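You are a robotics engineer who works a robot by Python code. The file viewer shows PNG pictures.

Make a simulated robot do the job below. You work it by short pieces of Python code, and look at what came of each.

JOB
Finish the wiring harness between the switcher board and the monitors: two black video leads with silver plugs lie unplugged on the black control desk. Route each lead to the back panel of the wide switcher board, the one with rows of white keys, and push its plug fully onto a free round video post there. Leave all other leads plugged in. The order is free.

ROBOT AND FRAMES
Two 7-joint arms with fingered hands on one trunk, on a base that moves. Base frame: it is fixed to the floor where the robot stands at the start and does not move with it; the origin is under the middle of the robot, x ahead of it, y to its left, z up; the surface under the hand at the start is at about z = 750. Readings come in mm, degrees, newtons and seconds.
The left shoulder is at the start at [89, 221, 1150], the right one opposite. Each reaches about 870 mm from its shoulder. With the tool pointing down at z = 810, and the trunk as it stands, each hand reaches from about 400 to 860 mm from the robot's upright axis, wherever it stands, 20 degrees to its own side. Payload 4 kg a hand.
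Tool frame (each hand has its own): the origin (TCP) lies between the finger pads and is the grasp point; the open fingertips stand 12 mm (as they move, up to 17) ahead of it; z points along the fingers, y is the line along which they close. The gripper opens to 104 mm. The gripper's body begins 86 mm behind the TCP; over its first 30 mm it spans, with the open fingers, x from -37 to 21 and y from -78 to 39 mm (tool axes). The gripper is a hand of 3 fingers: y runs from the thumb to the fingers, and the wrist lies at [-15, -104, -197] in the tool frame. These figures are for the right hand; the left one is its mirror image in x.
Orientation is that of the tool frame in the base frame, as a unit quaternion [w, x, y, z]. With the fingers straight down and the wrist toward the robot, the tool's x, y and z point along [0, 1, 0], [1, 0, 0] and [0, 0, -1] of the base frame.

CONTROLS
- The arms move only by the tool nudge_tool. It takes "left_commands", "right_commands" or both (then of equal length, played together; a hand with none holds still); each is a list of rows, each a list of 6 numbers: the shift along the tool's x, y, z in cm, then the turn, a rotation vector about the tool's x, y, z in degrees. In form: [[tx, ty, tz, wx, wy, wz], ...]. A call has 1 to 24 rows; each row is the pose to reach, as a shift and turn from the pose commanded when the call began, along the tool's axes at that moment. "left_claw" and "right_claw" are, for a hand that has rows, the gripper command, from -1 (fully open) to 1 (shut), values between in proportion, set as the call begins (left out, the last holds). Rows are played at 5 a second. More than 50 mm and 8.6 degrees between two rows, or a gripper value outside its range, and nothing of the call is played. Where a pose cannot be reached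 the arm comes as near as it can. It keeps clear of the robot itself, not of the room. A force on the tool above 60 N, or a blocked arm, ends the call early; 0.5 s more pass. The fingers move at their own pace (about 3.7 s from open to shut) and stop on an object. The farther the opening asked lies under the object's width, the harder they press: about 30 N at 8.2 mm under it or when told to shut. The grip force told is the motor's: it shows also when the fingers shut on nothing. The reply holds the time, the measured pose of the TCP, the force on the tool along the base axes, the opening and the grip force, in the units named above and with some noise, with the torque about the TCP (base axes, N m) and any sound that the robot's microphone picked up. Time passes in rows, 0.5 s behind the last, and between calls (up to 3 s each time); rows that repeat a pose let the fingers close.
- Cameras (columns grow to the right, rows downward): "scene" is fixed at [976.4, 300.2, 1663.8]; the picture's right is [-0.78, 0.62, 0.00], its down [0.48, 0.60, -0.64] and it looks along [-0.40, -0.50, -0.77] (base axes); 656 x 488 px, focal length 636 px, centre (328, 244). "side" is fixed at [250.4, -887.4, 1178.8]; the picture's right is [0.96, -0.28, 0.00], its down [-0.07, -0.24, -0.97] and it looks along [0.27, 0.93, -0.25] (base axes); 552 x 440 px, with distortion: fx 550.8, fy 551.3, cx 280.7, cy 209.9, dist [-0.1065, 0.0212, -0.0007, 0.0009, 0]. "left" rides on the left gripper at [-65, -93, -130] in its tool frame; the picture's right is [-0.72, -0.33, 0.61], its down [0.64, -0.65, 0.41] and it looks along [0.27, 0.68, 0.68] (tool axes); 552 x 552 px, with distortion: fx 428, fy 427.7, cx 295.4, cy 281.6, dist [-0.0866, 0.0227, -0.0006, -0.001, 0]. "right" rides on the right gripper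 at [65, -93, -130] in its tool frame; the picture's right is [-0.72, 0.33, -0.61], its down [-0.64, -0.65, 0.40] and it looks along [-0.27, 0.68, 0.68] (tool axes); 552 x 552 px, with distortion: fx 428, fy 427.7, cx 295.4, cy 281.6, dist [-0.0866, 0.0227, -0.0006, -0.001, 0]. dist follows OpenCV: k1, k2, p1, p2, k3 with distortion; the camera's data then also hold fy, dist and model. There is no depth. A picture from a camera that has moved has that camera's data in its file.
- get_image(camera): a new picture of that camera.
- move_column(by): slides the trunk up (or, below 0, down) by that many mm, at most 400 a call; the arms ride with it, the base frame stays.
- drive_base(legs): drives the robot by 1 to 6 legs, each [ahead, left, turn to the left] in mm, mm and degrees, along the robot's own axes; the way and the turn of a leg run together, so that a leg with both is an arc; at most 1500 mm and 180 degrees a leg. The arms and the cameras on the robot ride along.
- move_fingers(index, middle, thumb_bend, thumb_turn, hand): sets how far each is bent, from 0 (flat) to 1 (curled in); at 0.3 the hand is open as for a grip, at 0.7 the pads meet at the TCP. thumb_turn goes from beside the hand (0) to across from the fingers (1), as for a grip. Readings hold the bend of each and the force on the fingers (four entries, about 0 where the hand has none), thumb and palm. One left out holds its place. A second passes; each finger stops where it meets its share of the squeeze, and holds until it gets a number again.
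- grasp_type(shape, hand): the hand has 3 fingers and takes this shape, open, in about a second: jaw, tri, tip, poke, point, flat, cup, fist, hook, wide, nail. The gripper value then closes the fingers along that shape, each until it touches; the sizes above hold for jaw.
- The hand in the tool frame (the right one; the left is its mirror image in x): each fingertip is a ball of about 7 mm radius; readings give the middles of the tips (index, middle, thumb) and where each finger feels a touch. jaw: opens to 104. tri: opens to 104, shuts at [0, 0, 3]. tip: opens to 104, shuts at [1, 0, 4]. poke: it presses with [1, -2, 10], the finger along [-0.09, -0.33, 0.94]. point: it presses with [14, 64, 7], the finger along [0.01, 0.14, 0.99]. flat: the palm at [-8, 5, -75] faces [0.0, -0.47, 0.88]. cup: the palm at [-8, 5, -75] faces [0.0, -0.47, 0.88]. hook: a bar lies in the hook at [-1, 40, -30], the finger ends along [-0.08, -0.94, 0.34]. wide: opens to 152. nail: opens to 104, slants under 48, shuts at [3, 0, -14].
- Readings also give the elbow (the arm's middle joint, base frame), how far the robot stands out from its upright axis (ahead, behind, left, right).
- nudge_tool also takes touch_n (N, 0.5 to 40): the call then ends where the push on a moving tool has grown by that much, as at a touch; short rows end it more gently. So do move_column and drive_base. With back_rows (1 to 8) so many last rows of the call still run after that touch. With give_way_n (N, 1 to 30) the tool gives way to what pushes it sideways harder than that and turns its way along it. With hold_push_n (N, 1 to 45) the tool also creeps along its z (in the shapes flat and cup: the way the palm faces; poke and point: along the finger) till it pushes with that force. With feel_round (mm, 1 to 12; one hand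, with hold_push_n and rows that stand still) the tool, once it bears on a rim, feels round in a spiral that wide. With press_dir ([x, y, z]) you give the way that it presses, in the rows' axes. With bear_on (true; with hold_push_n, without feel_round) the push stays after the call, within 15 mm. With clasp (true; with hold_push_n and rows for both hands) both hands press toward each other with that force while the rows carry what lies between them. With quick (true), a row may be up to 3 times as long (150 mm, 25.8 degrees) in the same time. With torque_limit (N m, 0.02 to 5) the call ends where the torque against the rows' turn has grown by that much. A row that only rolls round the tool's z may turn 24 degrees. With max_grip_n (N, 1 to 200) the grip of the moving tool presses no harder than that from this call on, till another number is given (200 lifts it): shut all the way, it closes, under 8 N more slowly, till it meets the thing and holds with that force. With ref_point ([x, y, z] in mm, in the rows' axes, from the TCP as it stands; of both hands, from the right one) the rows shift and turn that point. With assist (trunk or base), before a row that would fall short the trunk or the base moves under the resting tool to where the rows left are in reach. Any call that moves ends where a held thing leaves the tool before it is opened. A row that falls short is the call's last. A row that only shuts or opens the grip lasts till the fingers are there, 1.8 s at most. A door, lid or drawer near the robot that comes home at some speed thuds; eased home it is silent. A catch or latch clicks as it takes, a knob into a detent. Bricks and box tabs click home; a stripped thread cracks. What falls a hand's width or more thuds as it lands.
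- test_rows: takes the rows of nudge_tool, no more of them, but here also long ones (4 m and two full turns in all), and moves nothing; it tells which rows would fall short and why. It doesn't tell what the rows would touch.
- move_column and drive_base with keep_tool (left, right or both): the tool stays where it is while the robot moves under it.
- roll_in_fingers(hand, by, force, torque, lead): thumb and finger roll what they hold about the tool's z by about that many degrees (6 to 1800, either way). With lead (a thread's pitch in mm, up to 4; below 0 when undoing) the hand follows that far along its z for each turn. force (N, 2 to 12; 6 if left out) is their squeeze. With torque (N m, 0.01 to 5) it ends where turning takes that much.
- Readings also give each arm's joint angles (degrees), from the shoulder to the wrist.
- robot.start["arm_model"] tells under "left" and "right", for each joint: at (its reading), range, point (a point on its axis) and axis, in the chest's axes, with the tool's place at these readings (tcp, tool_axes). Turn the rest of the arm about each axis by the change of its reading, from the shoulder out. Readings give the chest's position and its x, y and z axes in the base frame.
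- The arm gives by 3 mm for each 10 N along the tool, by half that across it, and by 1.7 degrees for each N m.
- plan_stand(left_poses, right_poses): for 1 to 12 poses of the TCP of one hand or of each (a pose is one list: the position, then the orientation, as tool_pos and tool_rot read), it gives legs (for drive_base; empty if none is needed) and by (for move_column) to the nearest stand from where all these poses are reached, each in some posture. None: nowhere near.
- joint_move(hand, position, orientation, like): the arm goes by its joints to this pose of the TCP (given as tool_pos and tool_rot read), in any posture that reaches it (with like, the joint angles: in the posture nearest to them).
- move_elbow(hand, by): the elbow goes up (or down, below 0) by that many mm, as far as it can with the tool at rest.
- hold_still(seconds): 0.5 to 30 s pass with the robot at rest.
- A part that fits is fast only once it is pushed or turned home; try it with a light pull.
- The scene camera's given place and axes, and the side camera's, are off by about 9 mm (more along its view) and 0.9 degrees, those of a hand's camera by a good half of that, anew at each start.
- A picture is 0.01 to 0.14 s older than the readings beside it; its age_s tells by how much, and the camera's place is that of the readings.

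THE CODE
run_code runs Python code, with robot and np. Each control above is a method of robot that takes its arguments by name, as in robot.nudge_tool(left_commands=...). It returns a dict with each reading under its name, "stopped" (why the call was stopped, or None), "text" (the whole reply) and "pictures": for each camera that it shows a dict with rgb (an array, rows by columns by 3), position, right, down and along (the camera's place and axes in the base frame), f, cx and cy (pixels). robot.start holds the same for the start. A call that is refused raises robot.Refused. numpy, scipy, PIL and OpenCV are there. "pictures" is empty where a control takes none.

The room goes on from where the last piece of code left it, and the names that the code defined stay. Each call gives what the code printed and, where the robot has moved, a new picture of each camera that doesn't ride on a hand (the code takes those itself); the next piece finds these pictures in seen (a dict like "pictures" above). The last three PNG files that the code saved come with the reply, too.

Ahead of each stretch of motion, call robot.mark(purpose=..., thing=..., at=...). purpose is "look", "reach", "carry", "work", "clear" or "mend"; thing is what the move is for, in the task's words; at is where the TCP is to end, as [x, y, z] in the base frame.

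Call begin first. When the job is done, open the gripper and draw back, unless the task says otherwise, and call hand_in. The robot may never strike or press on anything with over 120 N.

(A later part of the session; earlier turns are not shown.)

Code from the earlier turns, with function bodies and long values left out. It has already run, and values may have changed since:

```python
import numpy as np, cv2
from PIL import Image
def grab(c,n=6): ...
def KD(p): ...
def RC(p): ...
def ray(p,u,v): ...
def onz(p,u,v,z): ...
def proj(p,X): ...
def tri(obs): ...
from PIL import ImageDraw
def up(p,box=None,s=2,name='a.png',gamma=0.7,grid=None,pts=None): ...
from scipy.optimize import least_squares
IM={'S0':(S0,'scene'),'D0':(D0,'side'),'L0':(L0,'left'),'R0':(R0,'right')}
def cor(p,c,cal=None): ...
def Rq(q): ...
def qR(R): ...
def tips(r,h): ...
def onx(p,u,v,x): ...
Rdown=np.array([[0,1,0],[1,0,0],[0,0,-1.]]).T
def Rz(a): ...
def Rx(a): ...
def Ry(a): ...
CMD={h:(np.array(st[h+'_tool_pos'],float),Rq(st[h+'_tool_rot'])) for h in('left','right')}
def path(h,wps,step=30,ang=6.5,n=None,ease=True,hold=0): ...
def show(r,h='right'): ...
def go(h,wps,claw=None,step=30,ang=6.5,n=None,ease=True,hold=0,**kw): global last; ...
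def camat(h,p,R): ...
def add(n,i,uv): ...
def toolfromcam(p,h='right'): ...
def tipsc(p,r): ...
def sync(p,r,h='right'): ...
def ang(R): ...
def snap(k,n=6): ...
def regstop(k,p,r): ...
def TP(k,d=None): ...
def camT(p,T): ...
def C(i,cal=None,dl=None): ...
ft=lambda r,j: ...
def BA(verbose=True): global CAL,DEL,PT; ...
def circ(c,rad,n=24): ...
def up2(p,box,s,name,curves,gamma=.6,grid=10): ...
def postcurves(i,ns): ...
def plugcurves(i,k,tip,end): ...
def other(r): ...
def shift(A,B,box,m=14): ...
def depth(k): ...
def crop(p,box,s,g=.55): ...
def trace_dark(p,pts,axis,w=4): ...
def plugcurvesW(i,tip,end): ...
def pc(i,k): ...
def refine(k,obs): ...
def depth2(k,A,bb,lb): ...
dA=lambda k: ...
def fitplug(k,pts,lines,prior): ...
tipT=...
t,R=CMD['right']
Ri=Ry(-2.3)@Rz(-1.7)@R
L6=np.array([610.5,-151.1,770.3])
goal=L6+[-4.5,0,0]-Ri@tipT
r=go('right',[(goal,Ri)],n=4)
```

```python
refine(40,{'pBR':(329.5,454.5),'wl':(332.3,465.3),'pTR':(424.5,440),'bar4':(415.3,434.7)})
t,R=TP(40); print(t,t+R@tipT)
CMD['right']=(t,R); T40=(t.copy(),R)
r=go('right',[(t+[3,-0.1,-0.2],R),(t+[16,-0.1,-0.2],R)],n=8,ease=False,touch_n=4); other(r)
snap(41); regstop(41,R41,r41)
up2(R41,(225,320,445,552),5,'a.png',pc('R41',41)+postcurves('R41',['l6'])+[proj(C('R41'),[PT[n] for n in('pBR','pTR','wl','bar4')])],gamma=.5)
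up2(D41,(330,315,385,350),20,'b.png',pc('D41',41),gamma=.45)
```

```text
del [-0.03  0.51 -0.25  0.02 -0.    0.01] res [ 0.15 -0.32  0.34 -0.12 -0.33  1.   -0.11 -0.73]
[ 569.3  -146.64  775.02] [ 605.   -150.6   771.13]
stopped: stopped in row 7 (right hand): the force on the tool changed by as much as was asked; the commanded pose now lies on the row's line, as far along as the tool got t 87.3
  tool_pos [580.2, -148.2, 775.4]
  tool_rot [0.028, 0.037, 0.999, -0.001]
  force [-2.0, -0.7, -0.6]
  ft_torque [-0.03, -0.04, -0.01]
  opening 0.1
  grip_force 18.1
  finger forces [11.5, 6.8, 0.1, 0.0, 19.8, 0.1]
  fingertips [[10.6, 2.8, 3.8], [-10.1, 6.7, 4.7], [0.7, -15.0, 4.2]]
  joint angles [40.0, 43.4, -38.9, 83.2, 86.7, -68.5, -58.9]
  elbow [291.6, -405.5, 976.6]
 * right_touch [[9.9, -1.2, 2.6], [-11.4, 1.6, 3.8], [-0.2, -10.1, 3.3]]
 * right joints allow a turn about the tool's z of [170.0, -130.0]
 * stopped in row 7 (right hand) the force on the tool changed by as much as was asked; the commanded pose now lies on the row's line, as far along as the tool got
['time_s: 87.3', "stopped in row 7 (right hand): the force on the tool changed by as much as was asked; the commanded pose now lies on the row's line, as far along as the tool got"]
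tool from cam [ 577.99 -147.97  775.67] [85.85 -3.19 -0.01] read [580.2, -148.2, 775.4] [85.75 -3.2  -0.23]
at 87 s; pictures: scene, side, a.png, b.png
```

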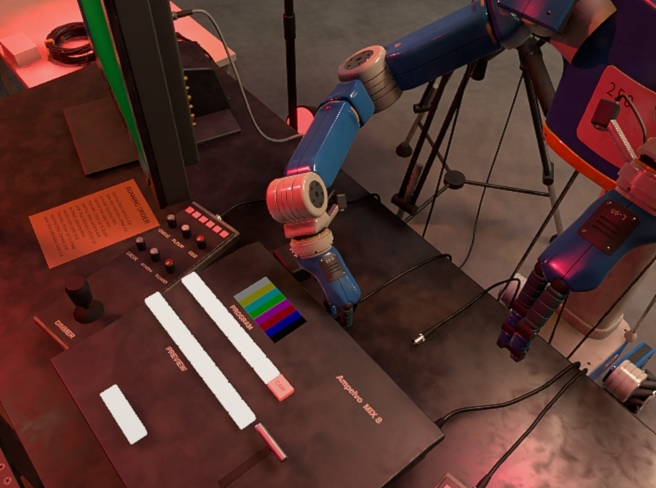

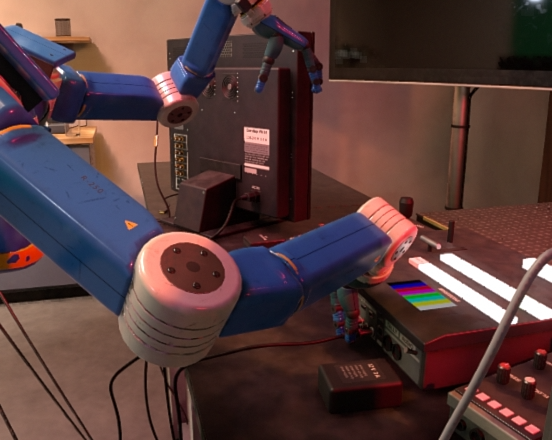

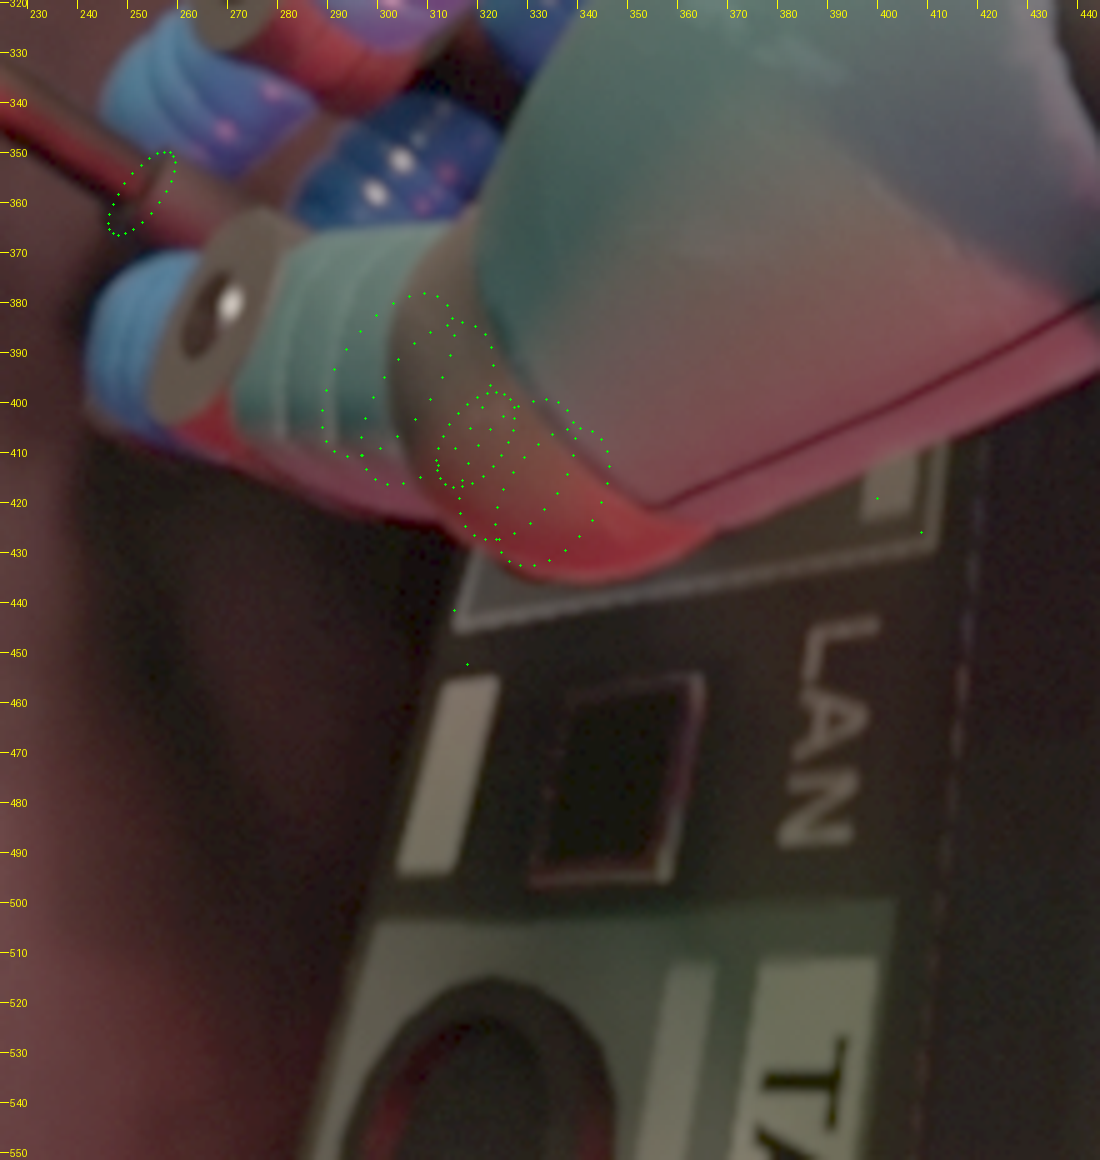

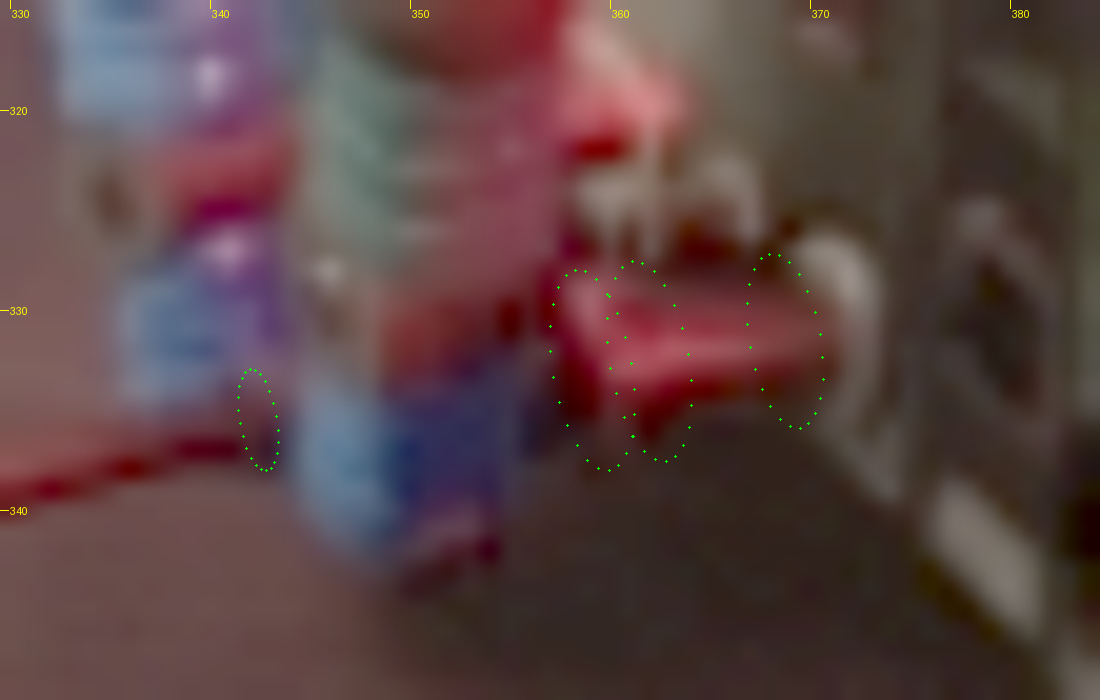

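```python
refine(41,{'pBR':(316,445),'wl':(318.8,455.3),'pTR':(410.5,428.5),'bar4':(401.5,423.3)})
t,R=TP(41); print(t,t+R@tipT); CMD['right']=(t,R); T41=(t.copy(),R)
dA=lambda k: depth2(k,R41,(238,346,262,368),(376,442,402,492))
r=go('right',[(t+[15,-0.6,-0.2],R)],n=8,ease=False,touch_n=17); other(r)
snap(42); regstop(42,R42,r42); dA(42)
up2(R42,(225,320,445,552),5,'a.png',pc('R42',42)+[proj(C('R42'),[PT[n] for n in('pBR','pTR','wl','bar4')])],gamma=.5)
up(D42,(330,315,385,350),20,'b.png',gamma=.45,grid=5)
```

```text
del [-0.62  1.15 -0.36  0.02 -0.    0.01] res [ 0.3  -0.55  0.13  0.1  -0.36  0.87 -0.1  -0.8 ]
[ 578.47 -146.93  775.17] [ 614.17 -150.92  771.28]
stopped: stopped in row 8 (right hand): the force on the tool changed by as much as was asked; the commanded pose now lies on the row's line, as far along as the tool got t 89.6
  tool_pos [584.4, -145.5, 774.4]
  tool_rot [0.021, 0.033, 0.999, 0.002]
  force [-5.3, 0.7, -0.8]
  ft_torque [0.0, -0.02, -0.03]
  opening 0.1
  grip_force 17.7
  finger forces [12.8, 7.6, 0.1, 0.0, 19.6, 0.1]
  fingertips [[9.9, 4.9, 5.0], [-10.1, 6.7, 4.7], [3.0, -13.5, 4.6]]
  joint angles [41.1, 42.3, -38.9, 80.4, 87.5, -69.5, -60.3]
  elbow [297.7, -400.8, 979.3]
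 * right_touch [[9.8, 1.0, 4.2], [-11.3, 2.6, 4.5], [1.5, -9.2, 2.9]]
 * right joints allow a turn about the tool's z of [170.0, -120.0]
 * stopped in row 8 (right hand) the force on the tool changed by as much as was asked; the commanded pose now lies on the row's line, as far along as the tool got
['time_s: 89.6', "stopped in row 8 (right hand): the force on the tool changed by as much as was asked; the commanded pose now lies on the row's line, as far along as the tool got"]
tool from cam [ 584.51 -147.18  774.58] [86.2  -2.44  0.15] read [584.4, -145.5, 774.4] [86.22 -2.41  0.15]
42 boot (array([-3.5 , -7.25]), 0.97) label (array([-8.  , -3.75]), 0.98) plug depth 0.6 hand 3.8, lateral boot 1.5 label -0.8
at 90 s; pictures: scene, side, a.png, b.png
```

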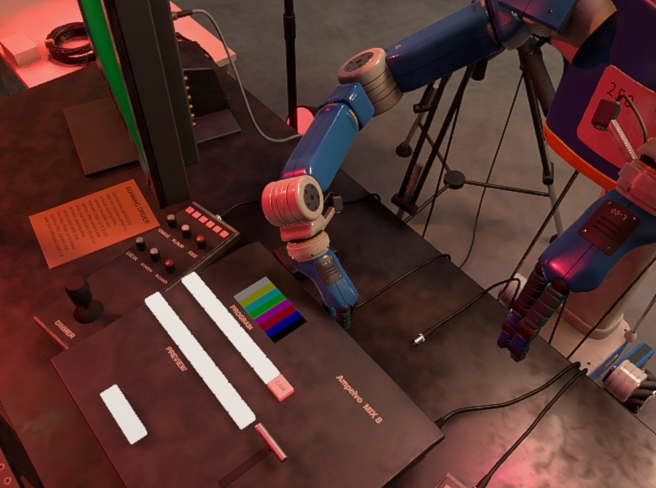

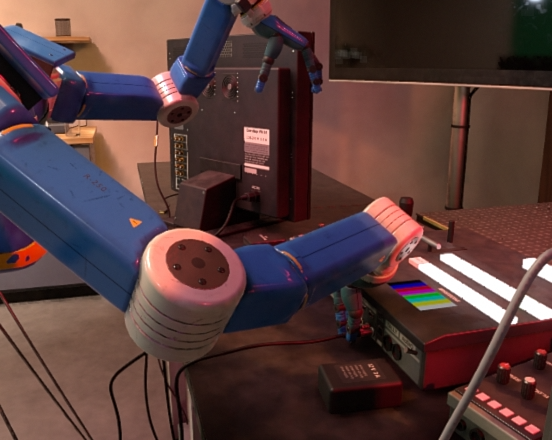

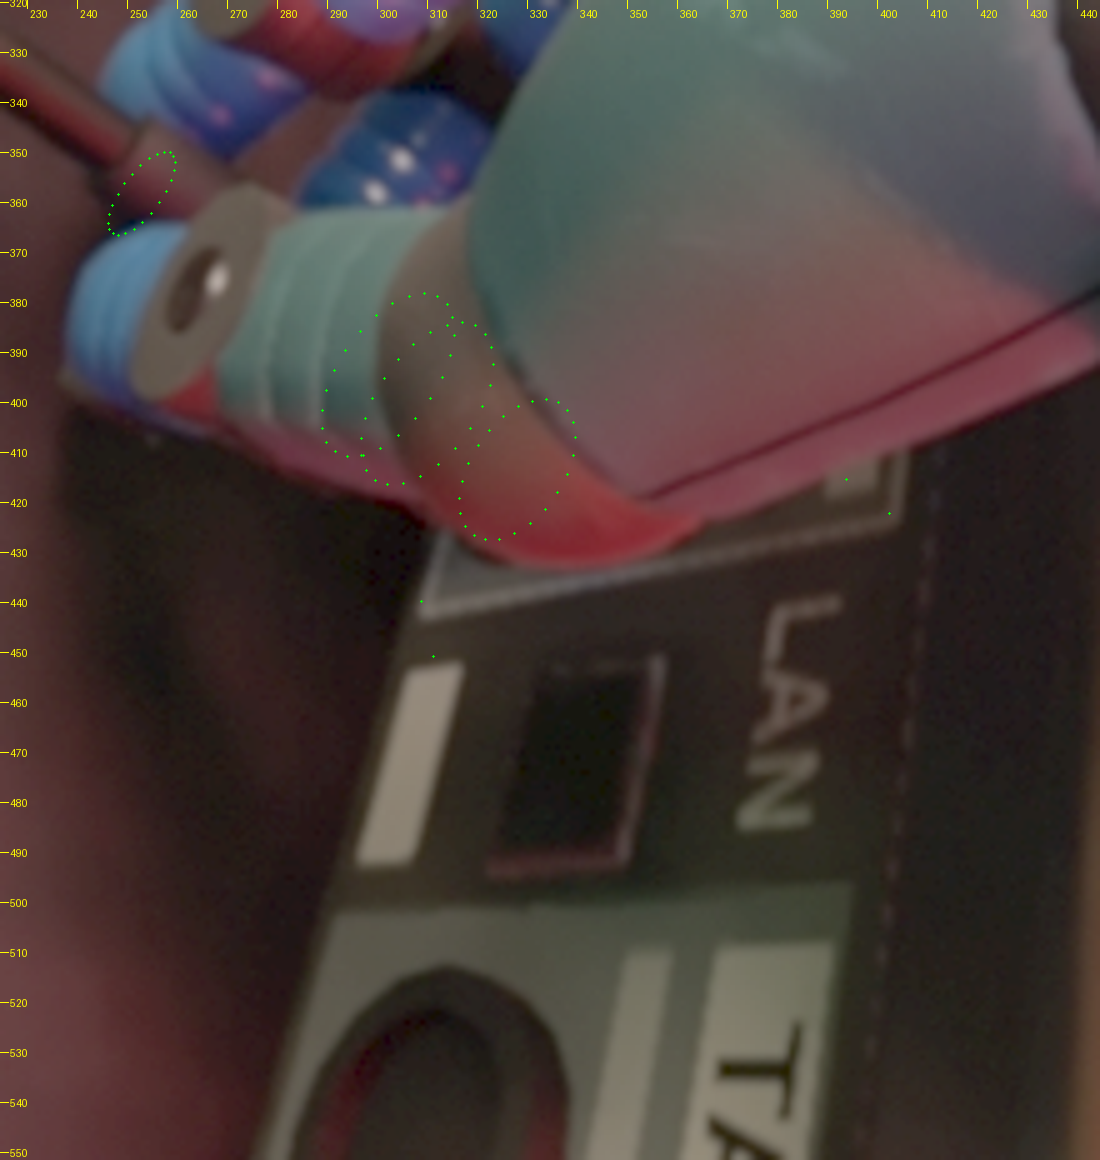

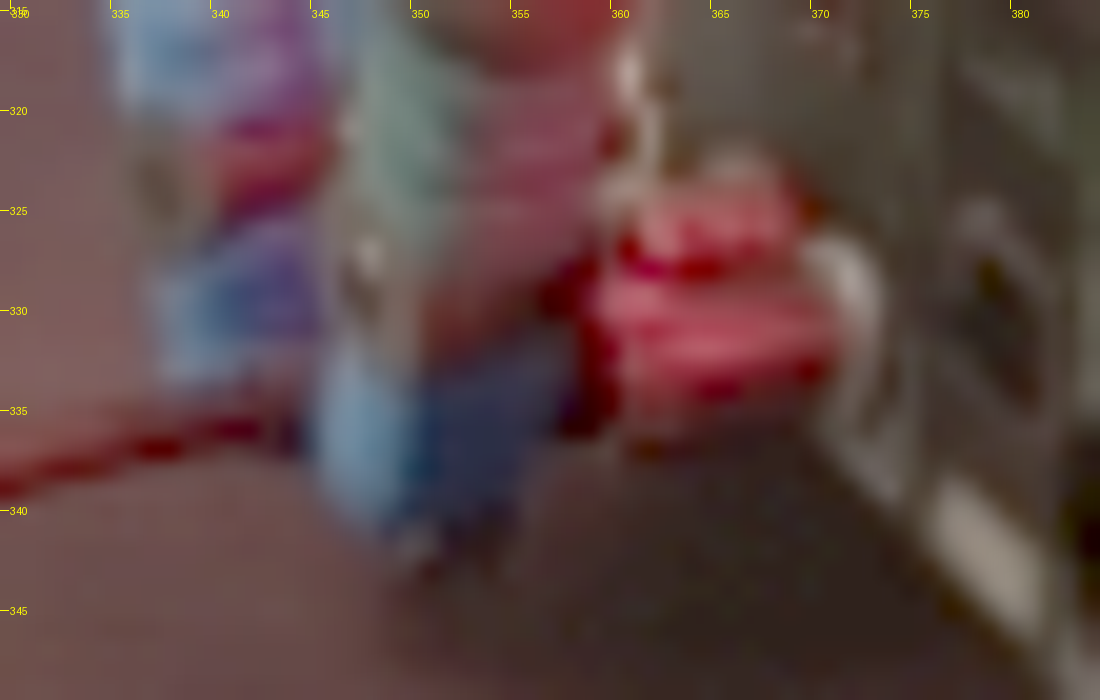

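```python
robot.mark(purpose='work',thing='first plug: light pull to check that it holds',at=[580,-147,774])
t,R=CMD['right']; T42=(t.copy(),R)
r=go('right',[(t+[-7.5,0,0],R)],n=7,ease=False,hold=3,touch_n=9.5); other(r)
snap(43); regstop(43,R43,r43); dA(43)
a=np.vstack([D['rgb'][322:342,345:380] for D in (D41,D42,D43)])
up({'rgb':a},None,16,'a.png',gamma=.5)
```

```text
stopped: None t 91.7
  tool_pos [582.7, -147.7, 775.0]
  tool_rot [0.03, 0.038, 0.999, 0.0]
  force [4.5, 0.2, 0.6]
  ft_torque [-0.03, -0.07, 0.01]
  opening 0.1
  grip_force 18.0
  finger forces [11.8, 7.8, 0.0, 0.1, 20.1, 0.0]
  fingertips [[10.2, 4.1, 5.4], [-11.3, 8.4, 3.7], [0.6, -13.4, 3.0]]
  joint angles [39.9, 43.4, -38.5, 83.0, 86.5, -68.4, -59.2]
  elbow [291.6, -404.7, 976.1]
 * left_mean force [0.06, 0.28, 0.03]
 * right_mean force [5.03, 0.15, 0.33]
 * right_touch [[9.4, -0.1, 3.6], [-10.6, 3.1, 5.2], [1.5, -8.8, 2.4]]
 * right joints allow a turn about the tool's z of [170.0, -130.0]
['time_s: 91.7']
tool from cam [ 580.16 -149.21  774.53] [85.73 -3.46  0.04] read [582.7, -147.7, 775.0] [85.64 -3.44 -0.13]
43 boot (array([-0.25, -2.75]), 0.99) label (array([-4.75, -7.  ]), 0.99) plug depth 2.7 hand 3.5, lateral boot 0.8 label 1.1
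at 92 s; pictures: scene, side, a.png
```

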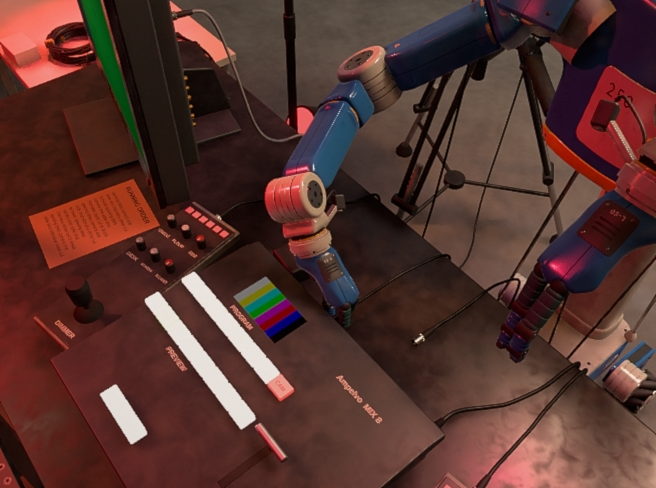

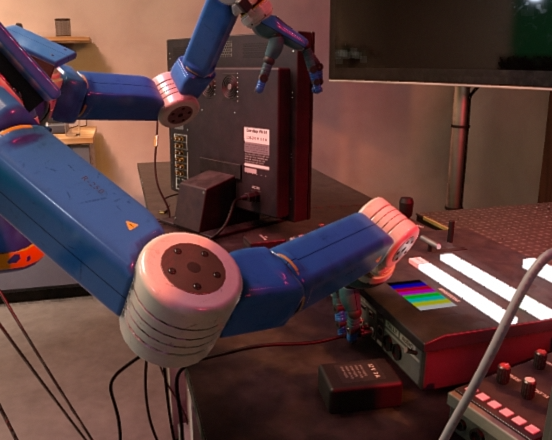

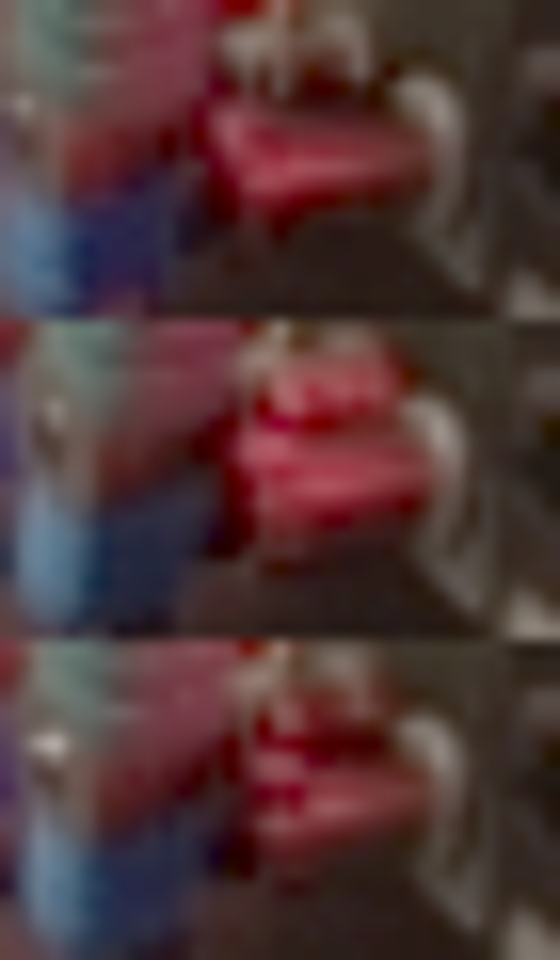

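```python
robot.mark(purpose='clear',thing='first plug',at=[562,-119,805])
t,R=CMD['right']
r=go('right',[(t+[4,0,0],R)],n=2,claw=0.35,hold=4); other(r)
t,R=CMD['right']
r=go('right',[(t+[-6,0,22],R),((562,-119,805),Rz(88)@Rdown)],step=12); other(r)
snap(44,10); regstop(44,R44,r44)
up(R44,(190,400,400,552),6,'c.png',gamma=.5,grid=10)
up(D44,(330,310,385,350),18,'a.png',gamma=.55,grid=5)
```

```text
stopped: None t 93.0
  tool_pos [583.1, -148.0, 774.6]
  tool_rot [0.029, 0.037, 0.999, 0.001]
  force [-0.5, -0.5, -0.1]
  ft_torque [0.03, -0.03, 0.01]
  opening 34.0
  grip_force 0.1
  finger forces [0.0, 0.1, 0.0, 0.1, 0.0, 0.0]
  fingertips [[5.6, 24.2, 4.5], [-11.2, 23.9, 4.2], [0.2, -25.6, 2.3]]
  joint angles [40.1, 43.2, -38.6, 82.4, 86.8, -68.7, -59.6]
  elbow [291.2, -402.4, 978.2]
 * left_mean force [0.22, 0.27, -0.18]
 * right_mean force [-0.07, -0.2, -0.33]
 * right joints allow a turn about the tool's z of [170.0, -120.0]
['time_s: 93.0']
stopped: None t 94.7
  tool_pos [563.9, -121.8, 805.2]
  tool_rot [0.007, 0.023, 1.0, -0.002]
  force [0.5, 0.5, 0.3]
  ft_torque [0.02, 0.01, -0.03]
  opening 34.0
  grip_force 0.0
  finger forces [0.0, 0.1, 0.0, 0.0, 0.1, 0.0]
  fingertips [[5.6, 24.2, 4.5], [-11.2, 23.9, 4.2], [0.2, -25.6, 2.3]]
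  joint angles [42.2, 43.1, -39.1, 87.5, 87.0, -72.2, -52.8]
  elbow [299.7, -400.3, 983.9]
 * right joints allow a turn about the tool's z of [130.0, -130.0]
['time_s: 94.7']
tool from cam [ 563.29 -121.39  803.88] [87.35 -0.69 -0.04] read [563.9, -121.8, 805.2] [87.36 -0.8  -0.25]
at 95 s; pictures: scene, side, c.png, a.png
```

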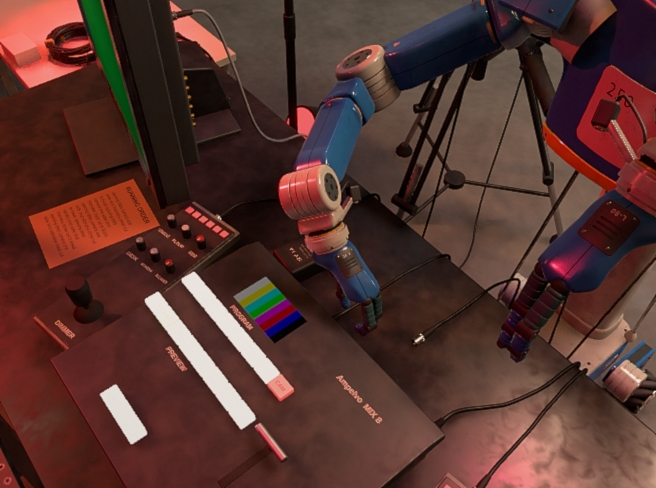

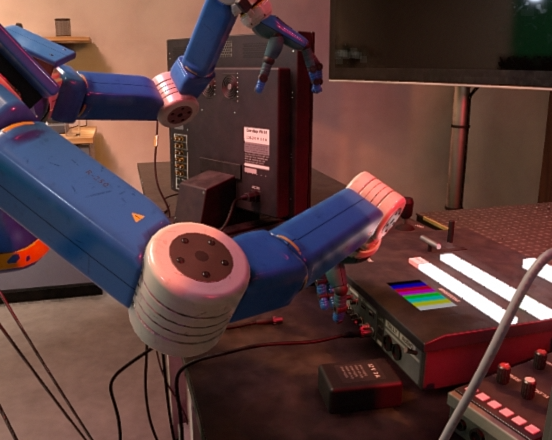

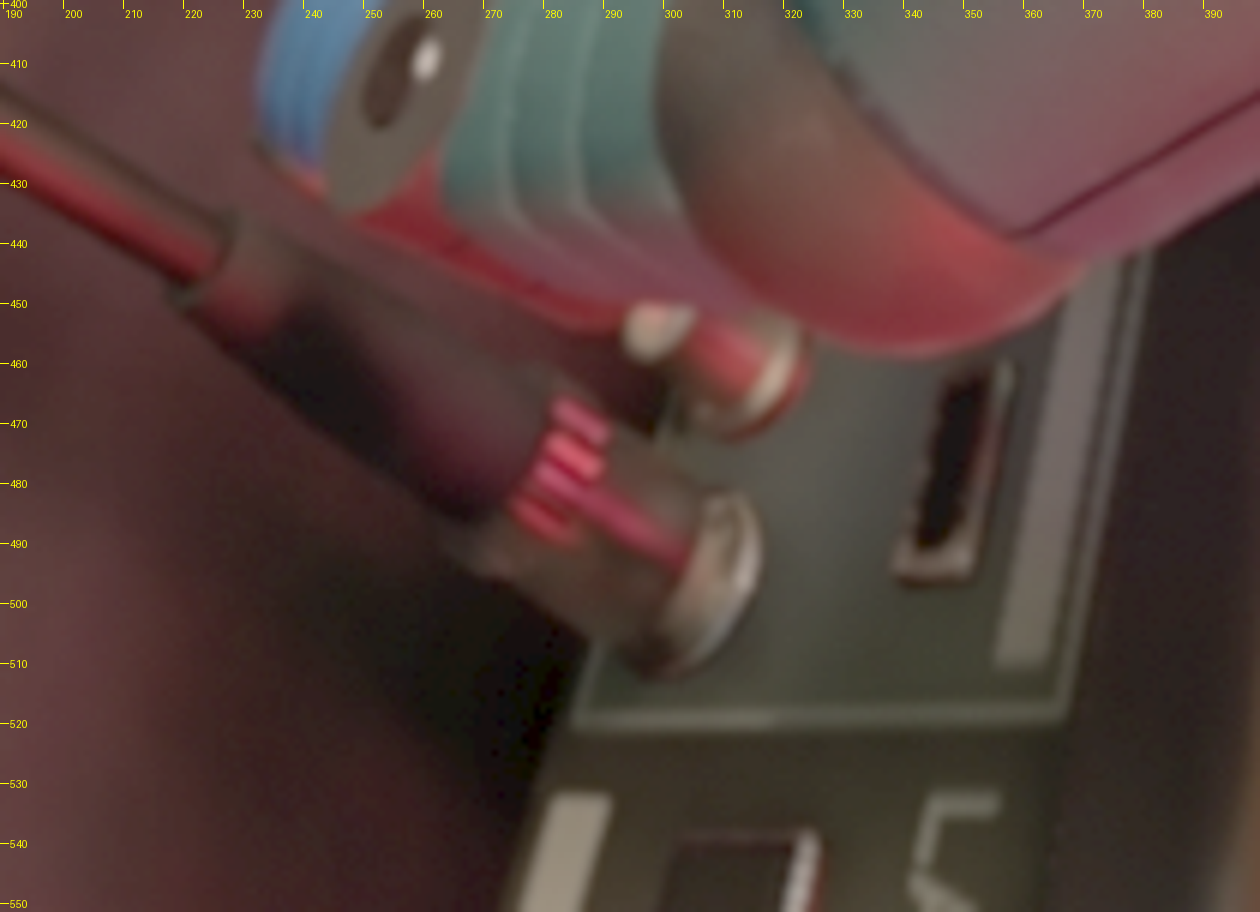

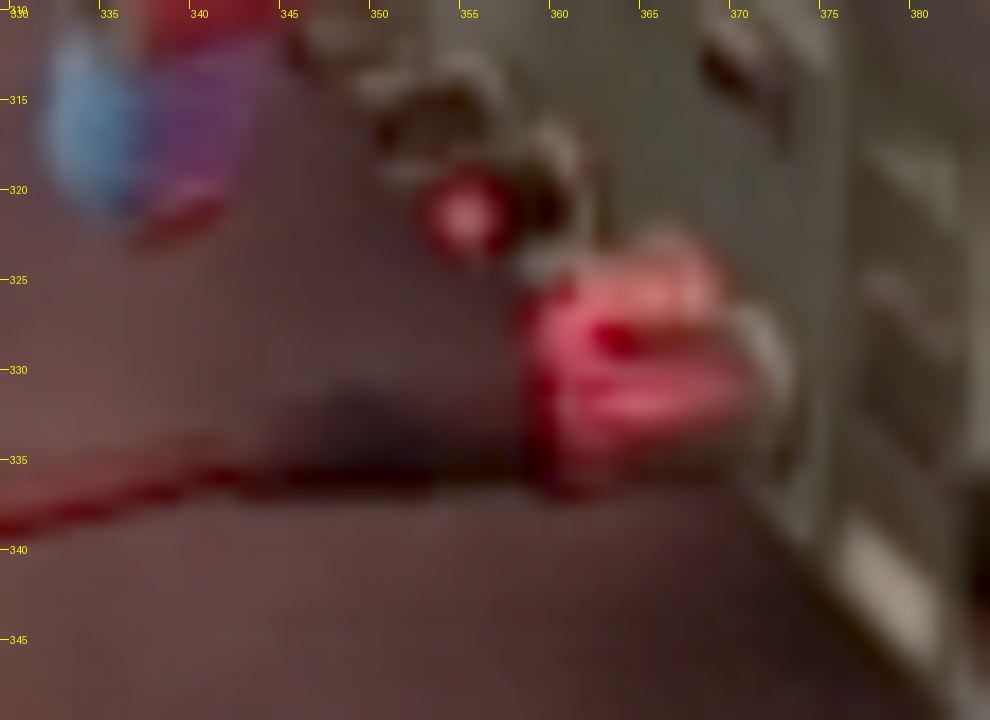

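```python
refine(44,{'pBR':(285.7,519.5),'wl':(286.3,531.7),'pTR':(366.3,518.3),'bar4':(359.3,510.8)})
print(tri([(C('R44'),223.5,443),(C('D44'),342.8,334.7)]),tri([(C('R44'),277.5,479.5),(C('D44'),361.3,332)]))
def rings(i,tip,end,rs):
    tip=np.array(tip,float);a=(end-tip)/np.linalg.norm(end-tip); b=np.cross([0,0,1],a);b/=np.linalg.norm(b);c=np.cross(a,b); M=np.c_[a,b,c]
    return [proj(C(i),tip+circ([s,0,0],rad,36)@M.T) for s,rad in rs]
def unwrap(i,tip,end,rad=7.2):
    tip=np.array(tip,float);a=(end-tip)/np.linalg.norm(end-tip); cam=C(i); v=cam['position']-tip; v-=a*(v@a); v/=np.linalg.norm(v); w=np.cross(a,v)
    ss=np.arange(52,-10,-.0625); th=np.radians(np.linspace(-70,70,130))
    X=tip+ss[None,:,None]*a+rad*(np.cos(th)[:,None,None]*v+np.sin(th)[:,None,None]*w)
    uv=proj(cam,X.reshape(-1,3)).reshape(len(th),len(ss),2).astype(np.float32)
    im=cv2.remap((255*(IM[i][0]['rgb']/255.)**.55).astype(np.uint8),uv[...,0],uv[...,1],cv2.INTER_CUBIC)
    im=Image.fromarray(im);d=ImageDraw.Draw(im)
    for s in range(-10,52,2): x=(52-s)*16; d.line([x,0,x,6],fill='yellow'); d.text((x+2,5),str(s),fill='yellow')
    d.text((5,110),i,fill='white'); return np.array(im)
TA=np.array([617,-151.1,770.3]);EA=np.array([571,-151.1,770.3])
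Xc,e=tri([(C('L0'),475.5,443.8),(C('R2'),447.5,161.5),(C('R5'),408.3,178.3),(C('R22'),432.7,146.3),(C('R30'),402,169),(C('D0'),300.3,260.7)]);print(Xc,e)
Xe,e=tri([(C('L0'),497,470.5),(C('R2'),426,143),(C('R5'),383.3,156),(C('R22'),411.3,123.3),(C('R30'),378,147.3),(C('D0'),286.3,262.7)]);print(Xe,e)
a=(Xc-Xe)/np.linalg.norm(Xc-Xe); TL=Xc+14.3*a
Image.fromarray(np.vstack([unwrap('R44',TA,EA),unwrap('D44',TA,EA)]+[unwrap(i,TL,Xe) for i in('R2','R22','R30','R44','L0')])).save('a.png')
```

```text
del [-0.26  0.75 -0.2   0.   -0.01  0.01] res [-0.07  0.05  0.52  0.14 -0.4   0.56 -0.02 -0.92]
(array([ 570.05, -150.38,  771.88]), [0.3, 0.3]) (array([ 601.83, -151.48,  772.45]), [0.1, 0.1])
[612.71 193.64 773.09] [0.3, 0.4, 0.1, 0.6, 0.4, 0.8]
[579.57 190.5  771.29] [0.5, 1.0, 0.6, 0.8, 0.4, 2.3]
at 95 s; pictures: a.png
```

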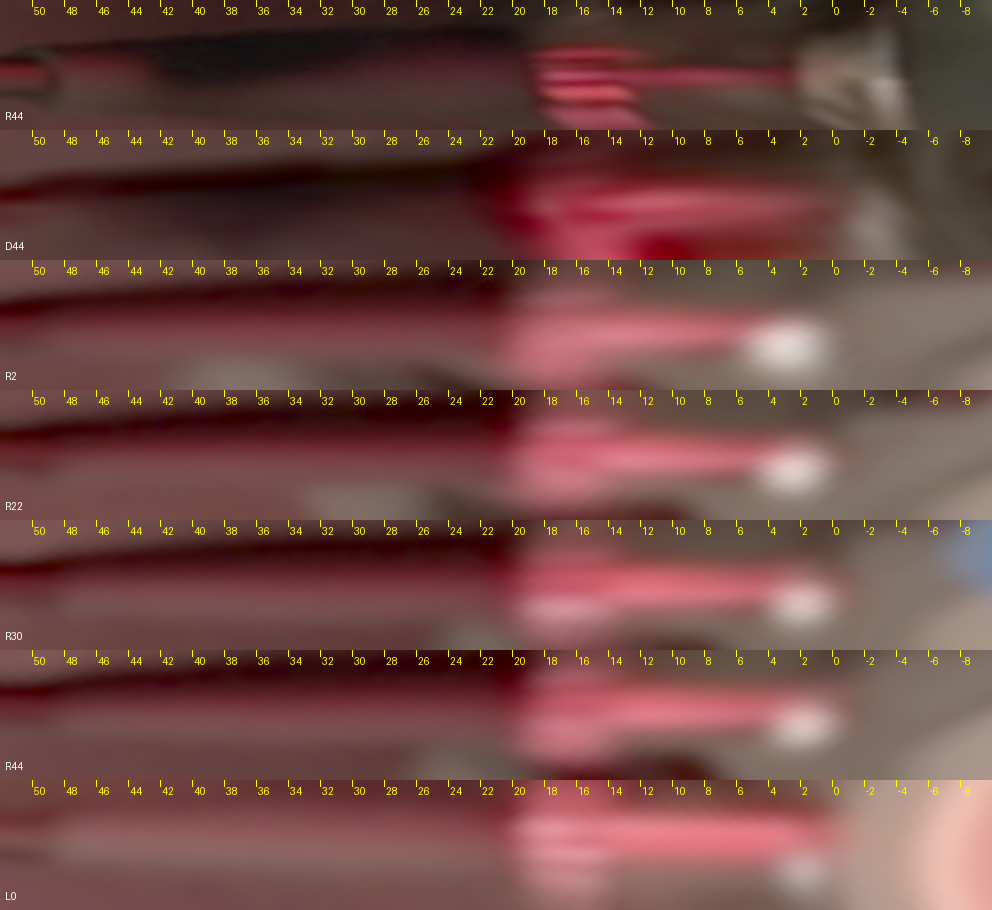

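```python
robot.mark(purpose='mend',thing='first plug: 4 mm short of home, grip it again',at=[582,-148.5,774.5])
CMD['right']=TP(44)
Ta=np.array([616,-151.2,771.2]);Ea=np.array([570.2,-150.6,771.5])
Rg=Ry(-2)@Rz(89.5)@Rdown
G=Ea+(Ta-Ea)*11.8/46; g=G-Rg@[0,-2.4,3.0]
r=go('right',[(g+[-5,0,22],Rg),(g,Rg)],step=11); other(r)
snap(45); regstop(45,R45,r45)
t,R=TP(45); print(R.T@(Ea-t),R.T@(Ta-t))
up2(R45,(200,290,420,552),4.3,'a.png',plugcurvesW('R45',Ta,Ea)+[proj(C('R45'),[PT[n] for n in('pBR','pTR','wl','bar4')])])
up2(D45,(330,315,385,350),18,'b.png',plugcurvesW('D45',Ta,Ea)+[proj(C('D45'),t+np.array(r['right_fingertips'])@R.T)])
```

```text
stopped: None t 96.5
  tool_pos [583.1, -147.5, 775.2]
  tool_rot [0.02, 0.005, 1.0, 0.0]
  force [0.1, -0.2, -0.7]
  ft_torque [0.06, 0.01, 0.0]
  opening 34.0
  grip_force 0.0
  finger forces [0.1, 0.0, 0.0, 0.0, 0.0, 0.0]
  fingertips [[5.6, 24.2, 4.5], [-11.2, 23.9, 4.2], [0.2, -25.6, 2.3]]
  joint angles [41.5, 41.8, -38.6, 79.3, 88.5, -71.9, -63.7]
  elbow [299.1, -395.7, 977.2]
 * right joints allow a turn about the tool's z of [180.0, -120.0]
['time_s: 96.5']
tool from cam [ 581.4  -148.85  773.53] [89.49 -2.17  0.15] read [583.1, -147.5, 775.2] [89.43 -2.29 -0.01]
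[12.13 -2.54  2.39] [-33.63  -2.71   4.47]
at 97 s; pictures: scene, side, a.png, b.png
```

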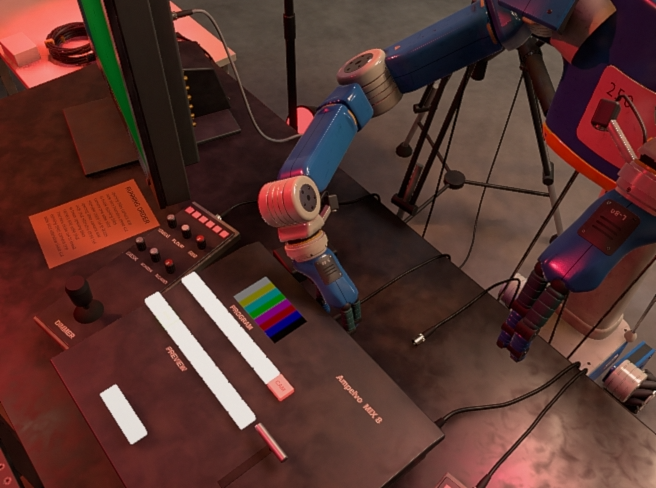

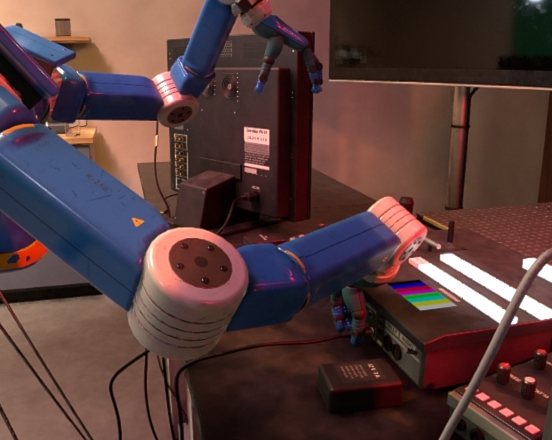

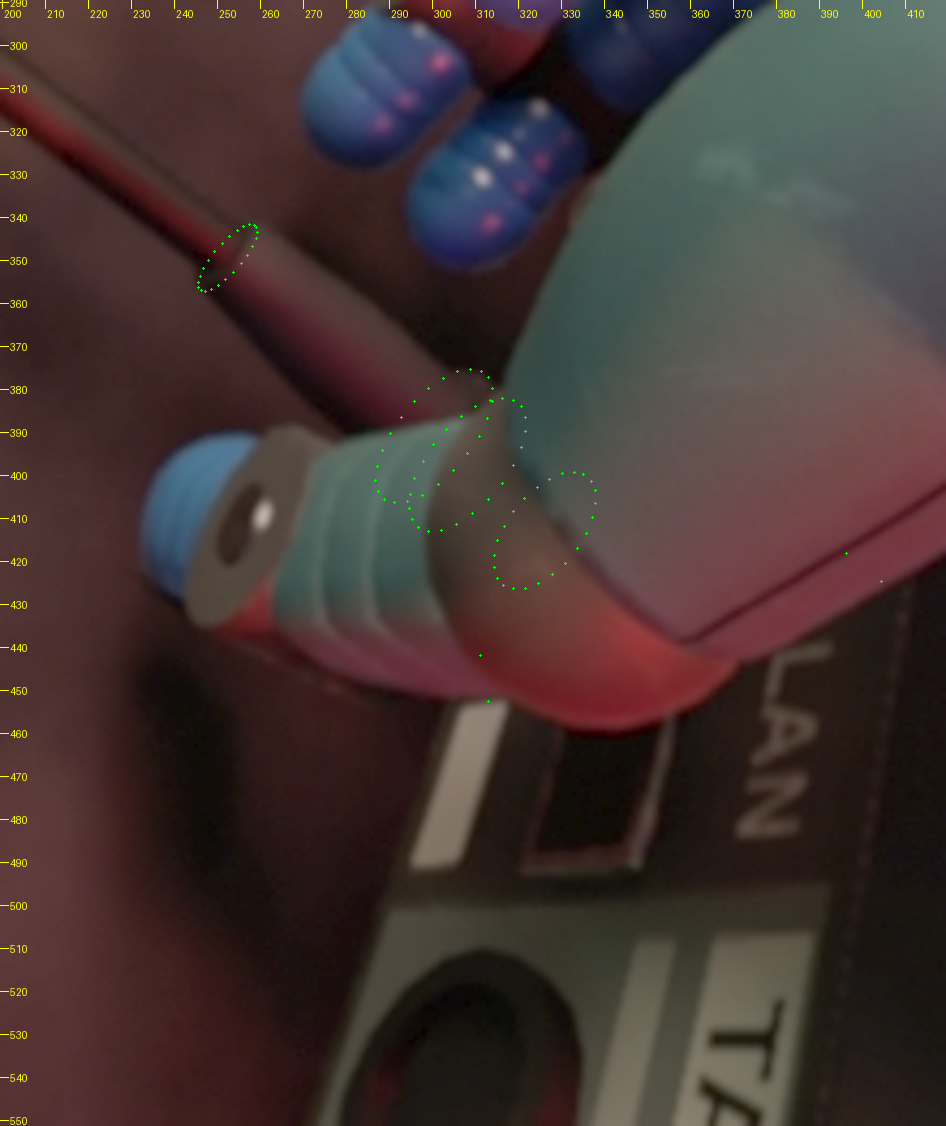

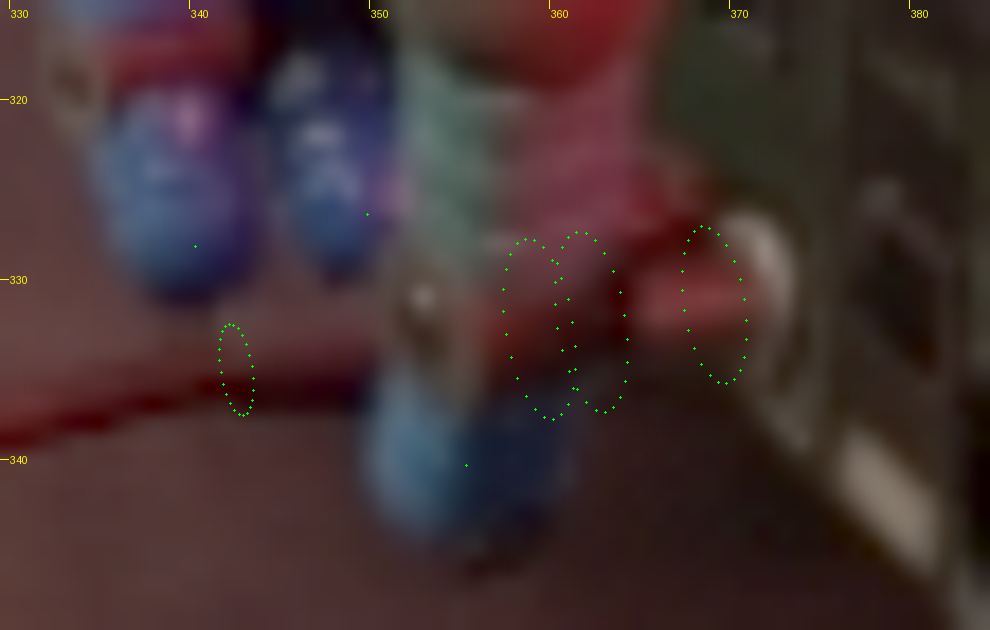

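```python
CMD['right']=TP(45); t,R=CMD['right']
r=go('right',[(t+[0.5,0,-0.4],R)],n=1,claw=1,hold=1,max_grip_n=30); other(r)
snap(46); regstop(46,R46,r46)
dA=lambda k: depth2(k,R46,(238,340,262,362),(368,442,394,488))
if r['right_grip_force']>20 and min(r['right_finger forces'][:2])>4:
    robot.mark(purpose='work',thing='first plug: press fully home',at=[590,-148.5,774])
    t,R=CMD['right']; T46=(t.copy(),R)
    r=go('right',[(t+[21,-1.3,0],R)],n=10,ease=False,touch_n=33); other(r)
    snap(47); regstop(47,R47,r47); dA(47)
    a=np.vstack([D['rgb'][322:342,345:380] for D in (D44,D46,D47)])
    up({'rgb':a},None,16,'a.png',gamma=.5)
    up(R47,(200,290,420,552),4.3,'b.png',gamma=.5,grid=10)
```

```text
stopped: None t 99.0
  tool_pos [581.9, -148.7, 775.0]
  tool_rot [0.016, 0.002, 1.0, 0.0]
  force [-4.1, -0.6, 0.5]
  ft_torque [0.0, 0.03, 0.03]
  opening 4.4
  grip_force 30.3
  finger forces [17.3, 10.3, 0.1, 0.1, 26.7, 0.0]
  fingertips [[7.2, 6.2, 3.1], [-12.8, 6.7, 3.1], [-0.7, -12.9, 1.9]]
  joint angles [41.7, 41.8, -38.6, 79.1, 88.8, -72.3, -63.9]
  elbow [300.4, -397.2, 978.7]
 * right_touch [[5.9, 2.6, 4.0], [-14.2, 3.2, 2.7], [-1.4, -7.2, 3.7]]
 * right joints allow a turn about the tool's z of [180.0, -120.0]
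['time_s: 99.0']
tool from cam [ 581.67 -147.81  775.61] [89.74 -1.84  0.09] read [581.9, -148.7, 775.0] [89.77 -1.83 -0.  ]
stopped: None t 101.4
  tool_pos [593.5, -147.5, 775.0]
  tool_rot [0.011, -0.001, 1.0, 0.001]
  force [-22.6, 1.1, 1.2]
  ft_torque [-0.01, 0.13, 0.06]
  opening 1.5
  grip_force 29.9
  finger forces [19.7, 12.9, 0.0, 0.0, 29.0, 0.0]
  fingertips [[6.4, 7.5, 4.5], [-11.4, 5.7, 3.6], [3.7, -12.5, 3.2]]
  joint angles [44.0, 39.6, -38.9, 73.5, 89.5, -73.7, -66.5]
  elbow [309.3, -381.6, 980.7]
 * right_touch [[7.0, 3.0, 4.7], [-13.1, 1.7, 3.7], [3.3, -7.7, 4.3]]
 * right joints allow a turn about the tool's z of [160.0, -110.0]
 * heard snap
['time_s: 101.4', 'heard: snap']
tool from cam [ 592.68 -148.41  774.07] [90.18 -1.1   0.12] read [593.5, -147.5, 775.0] [90.12 -1.26  0.12]
47 boot (array([-5.5 , -7.25]), 0.89) label (array([-13.75,  -6.75]), 0.96) plug depth 2.7 hand 6.6, lateral boot 1.0 label -1.3
at 101 s; pictures: scene, side, a.png, b.png
```

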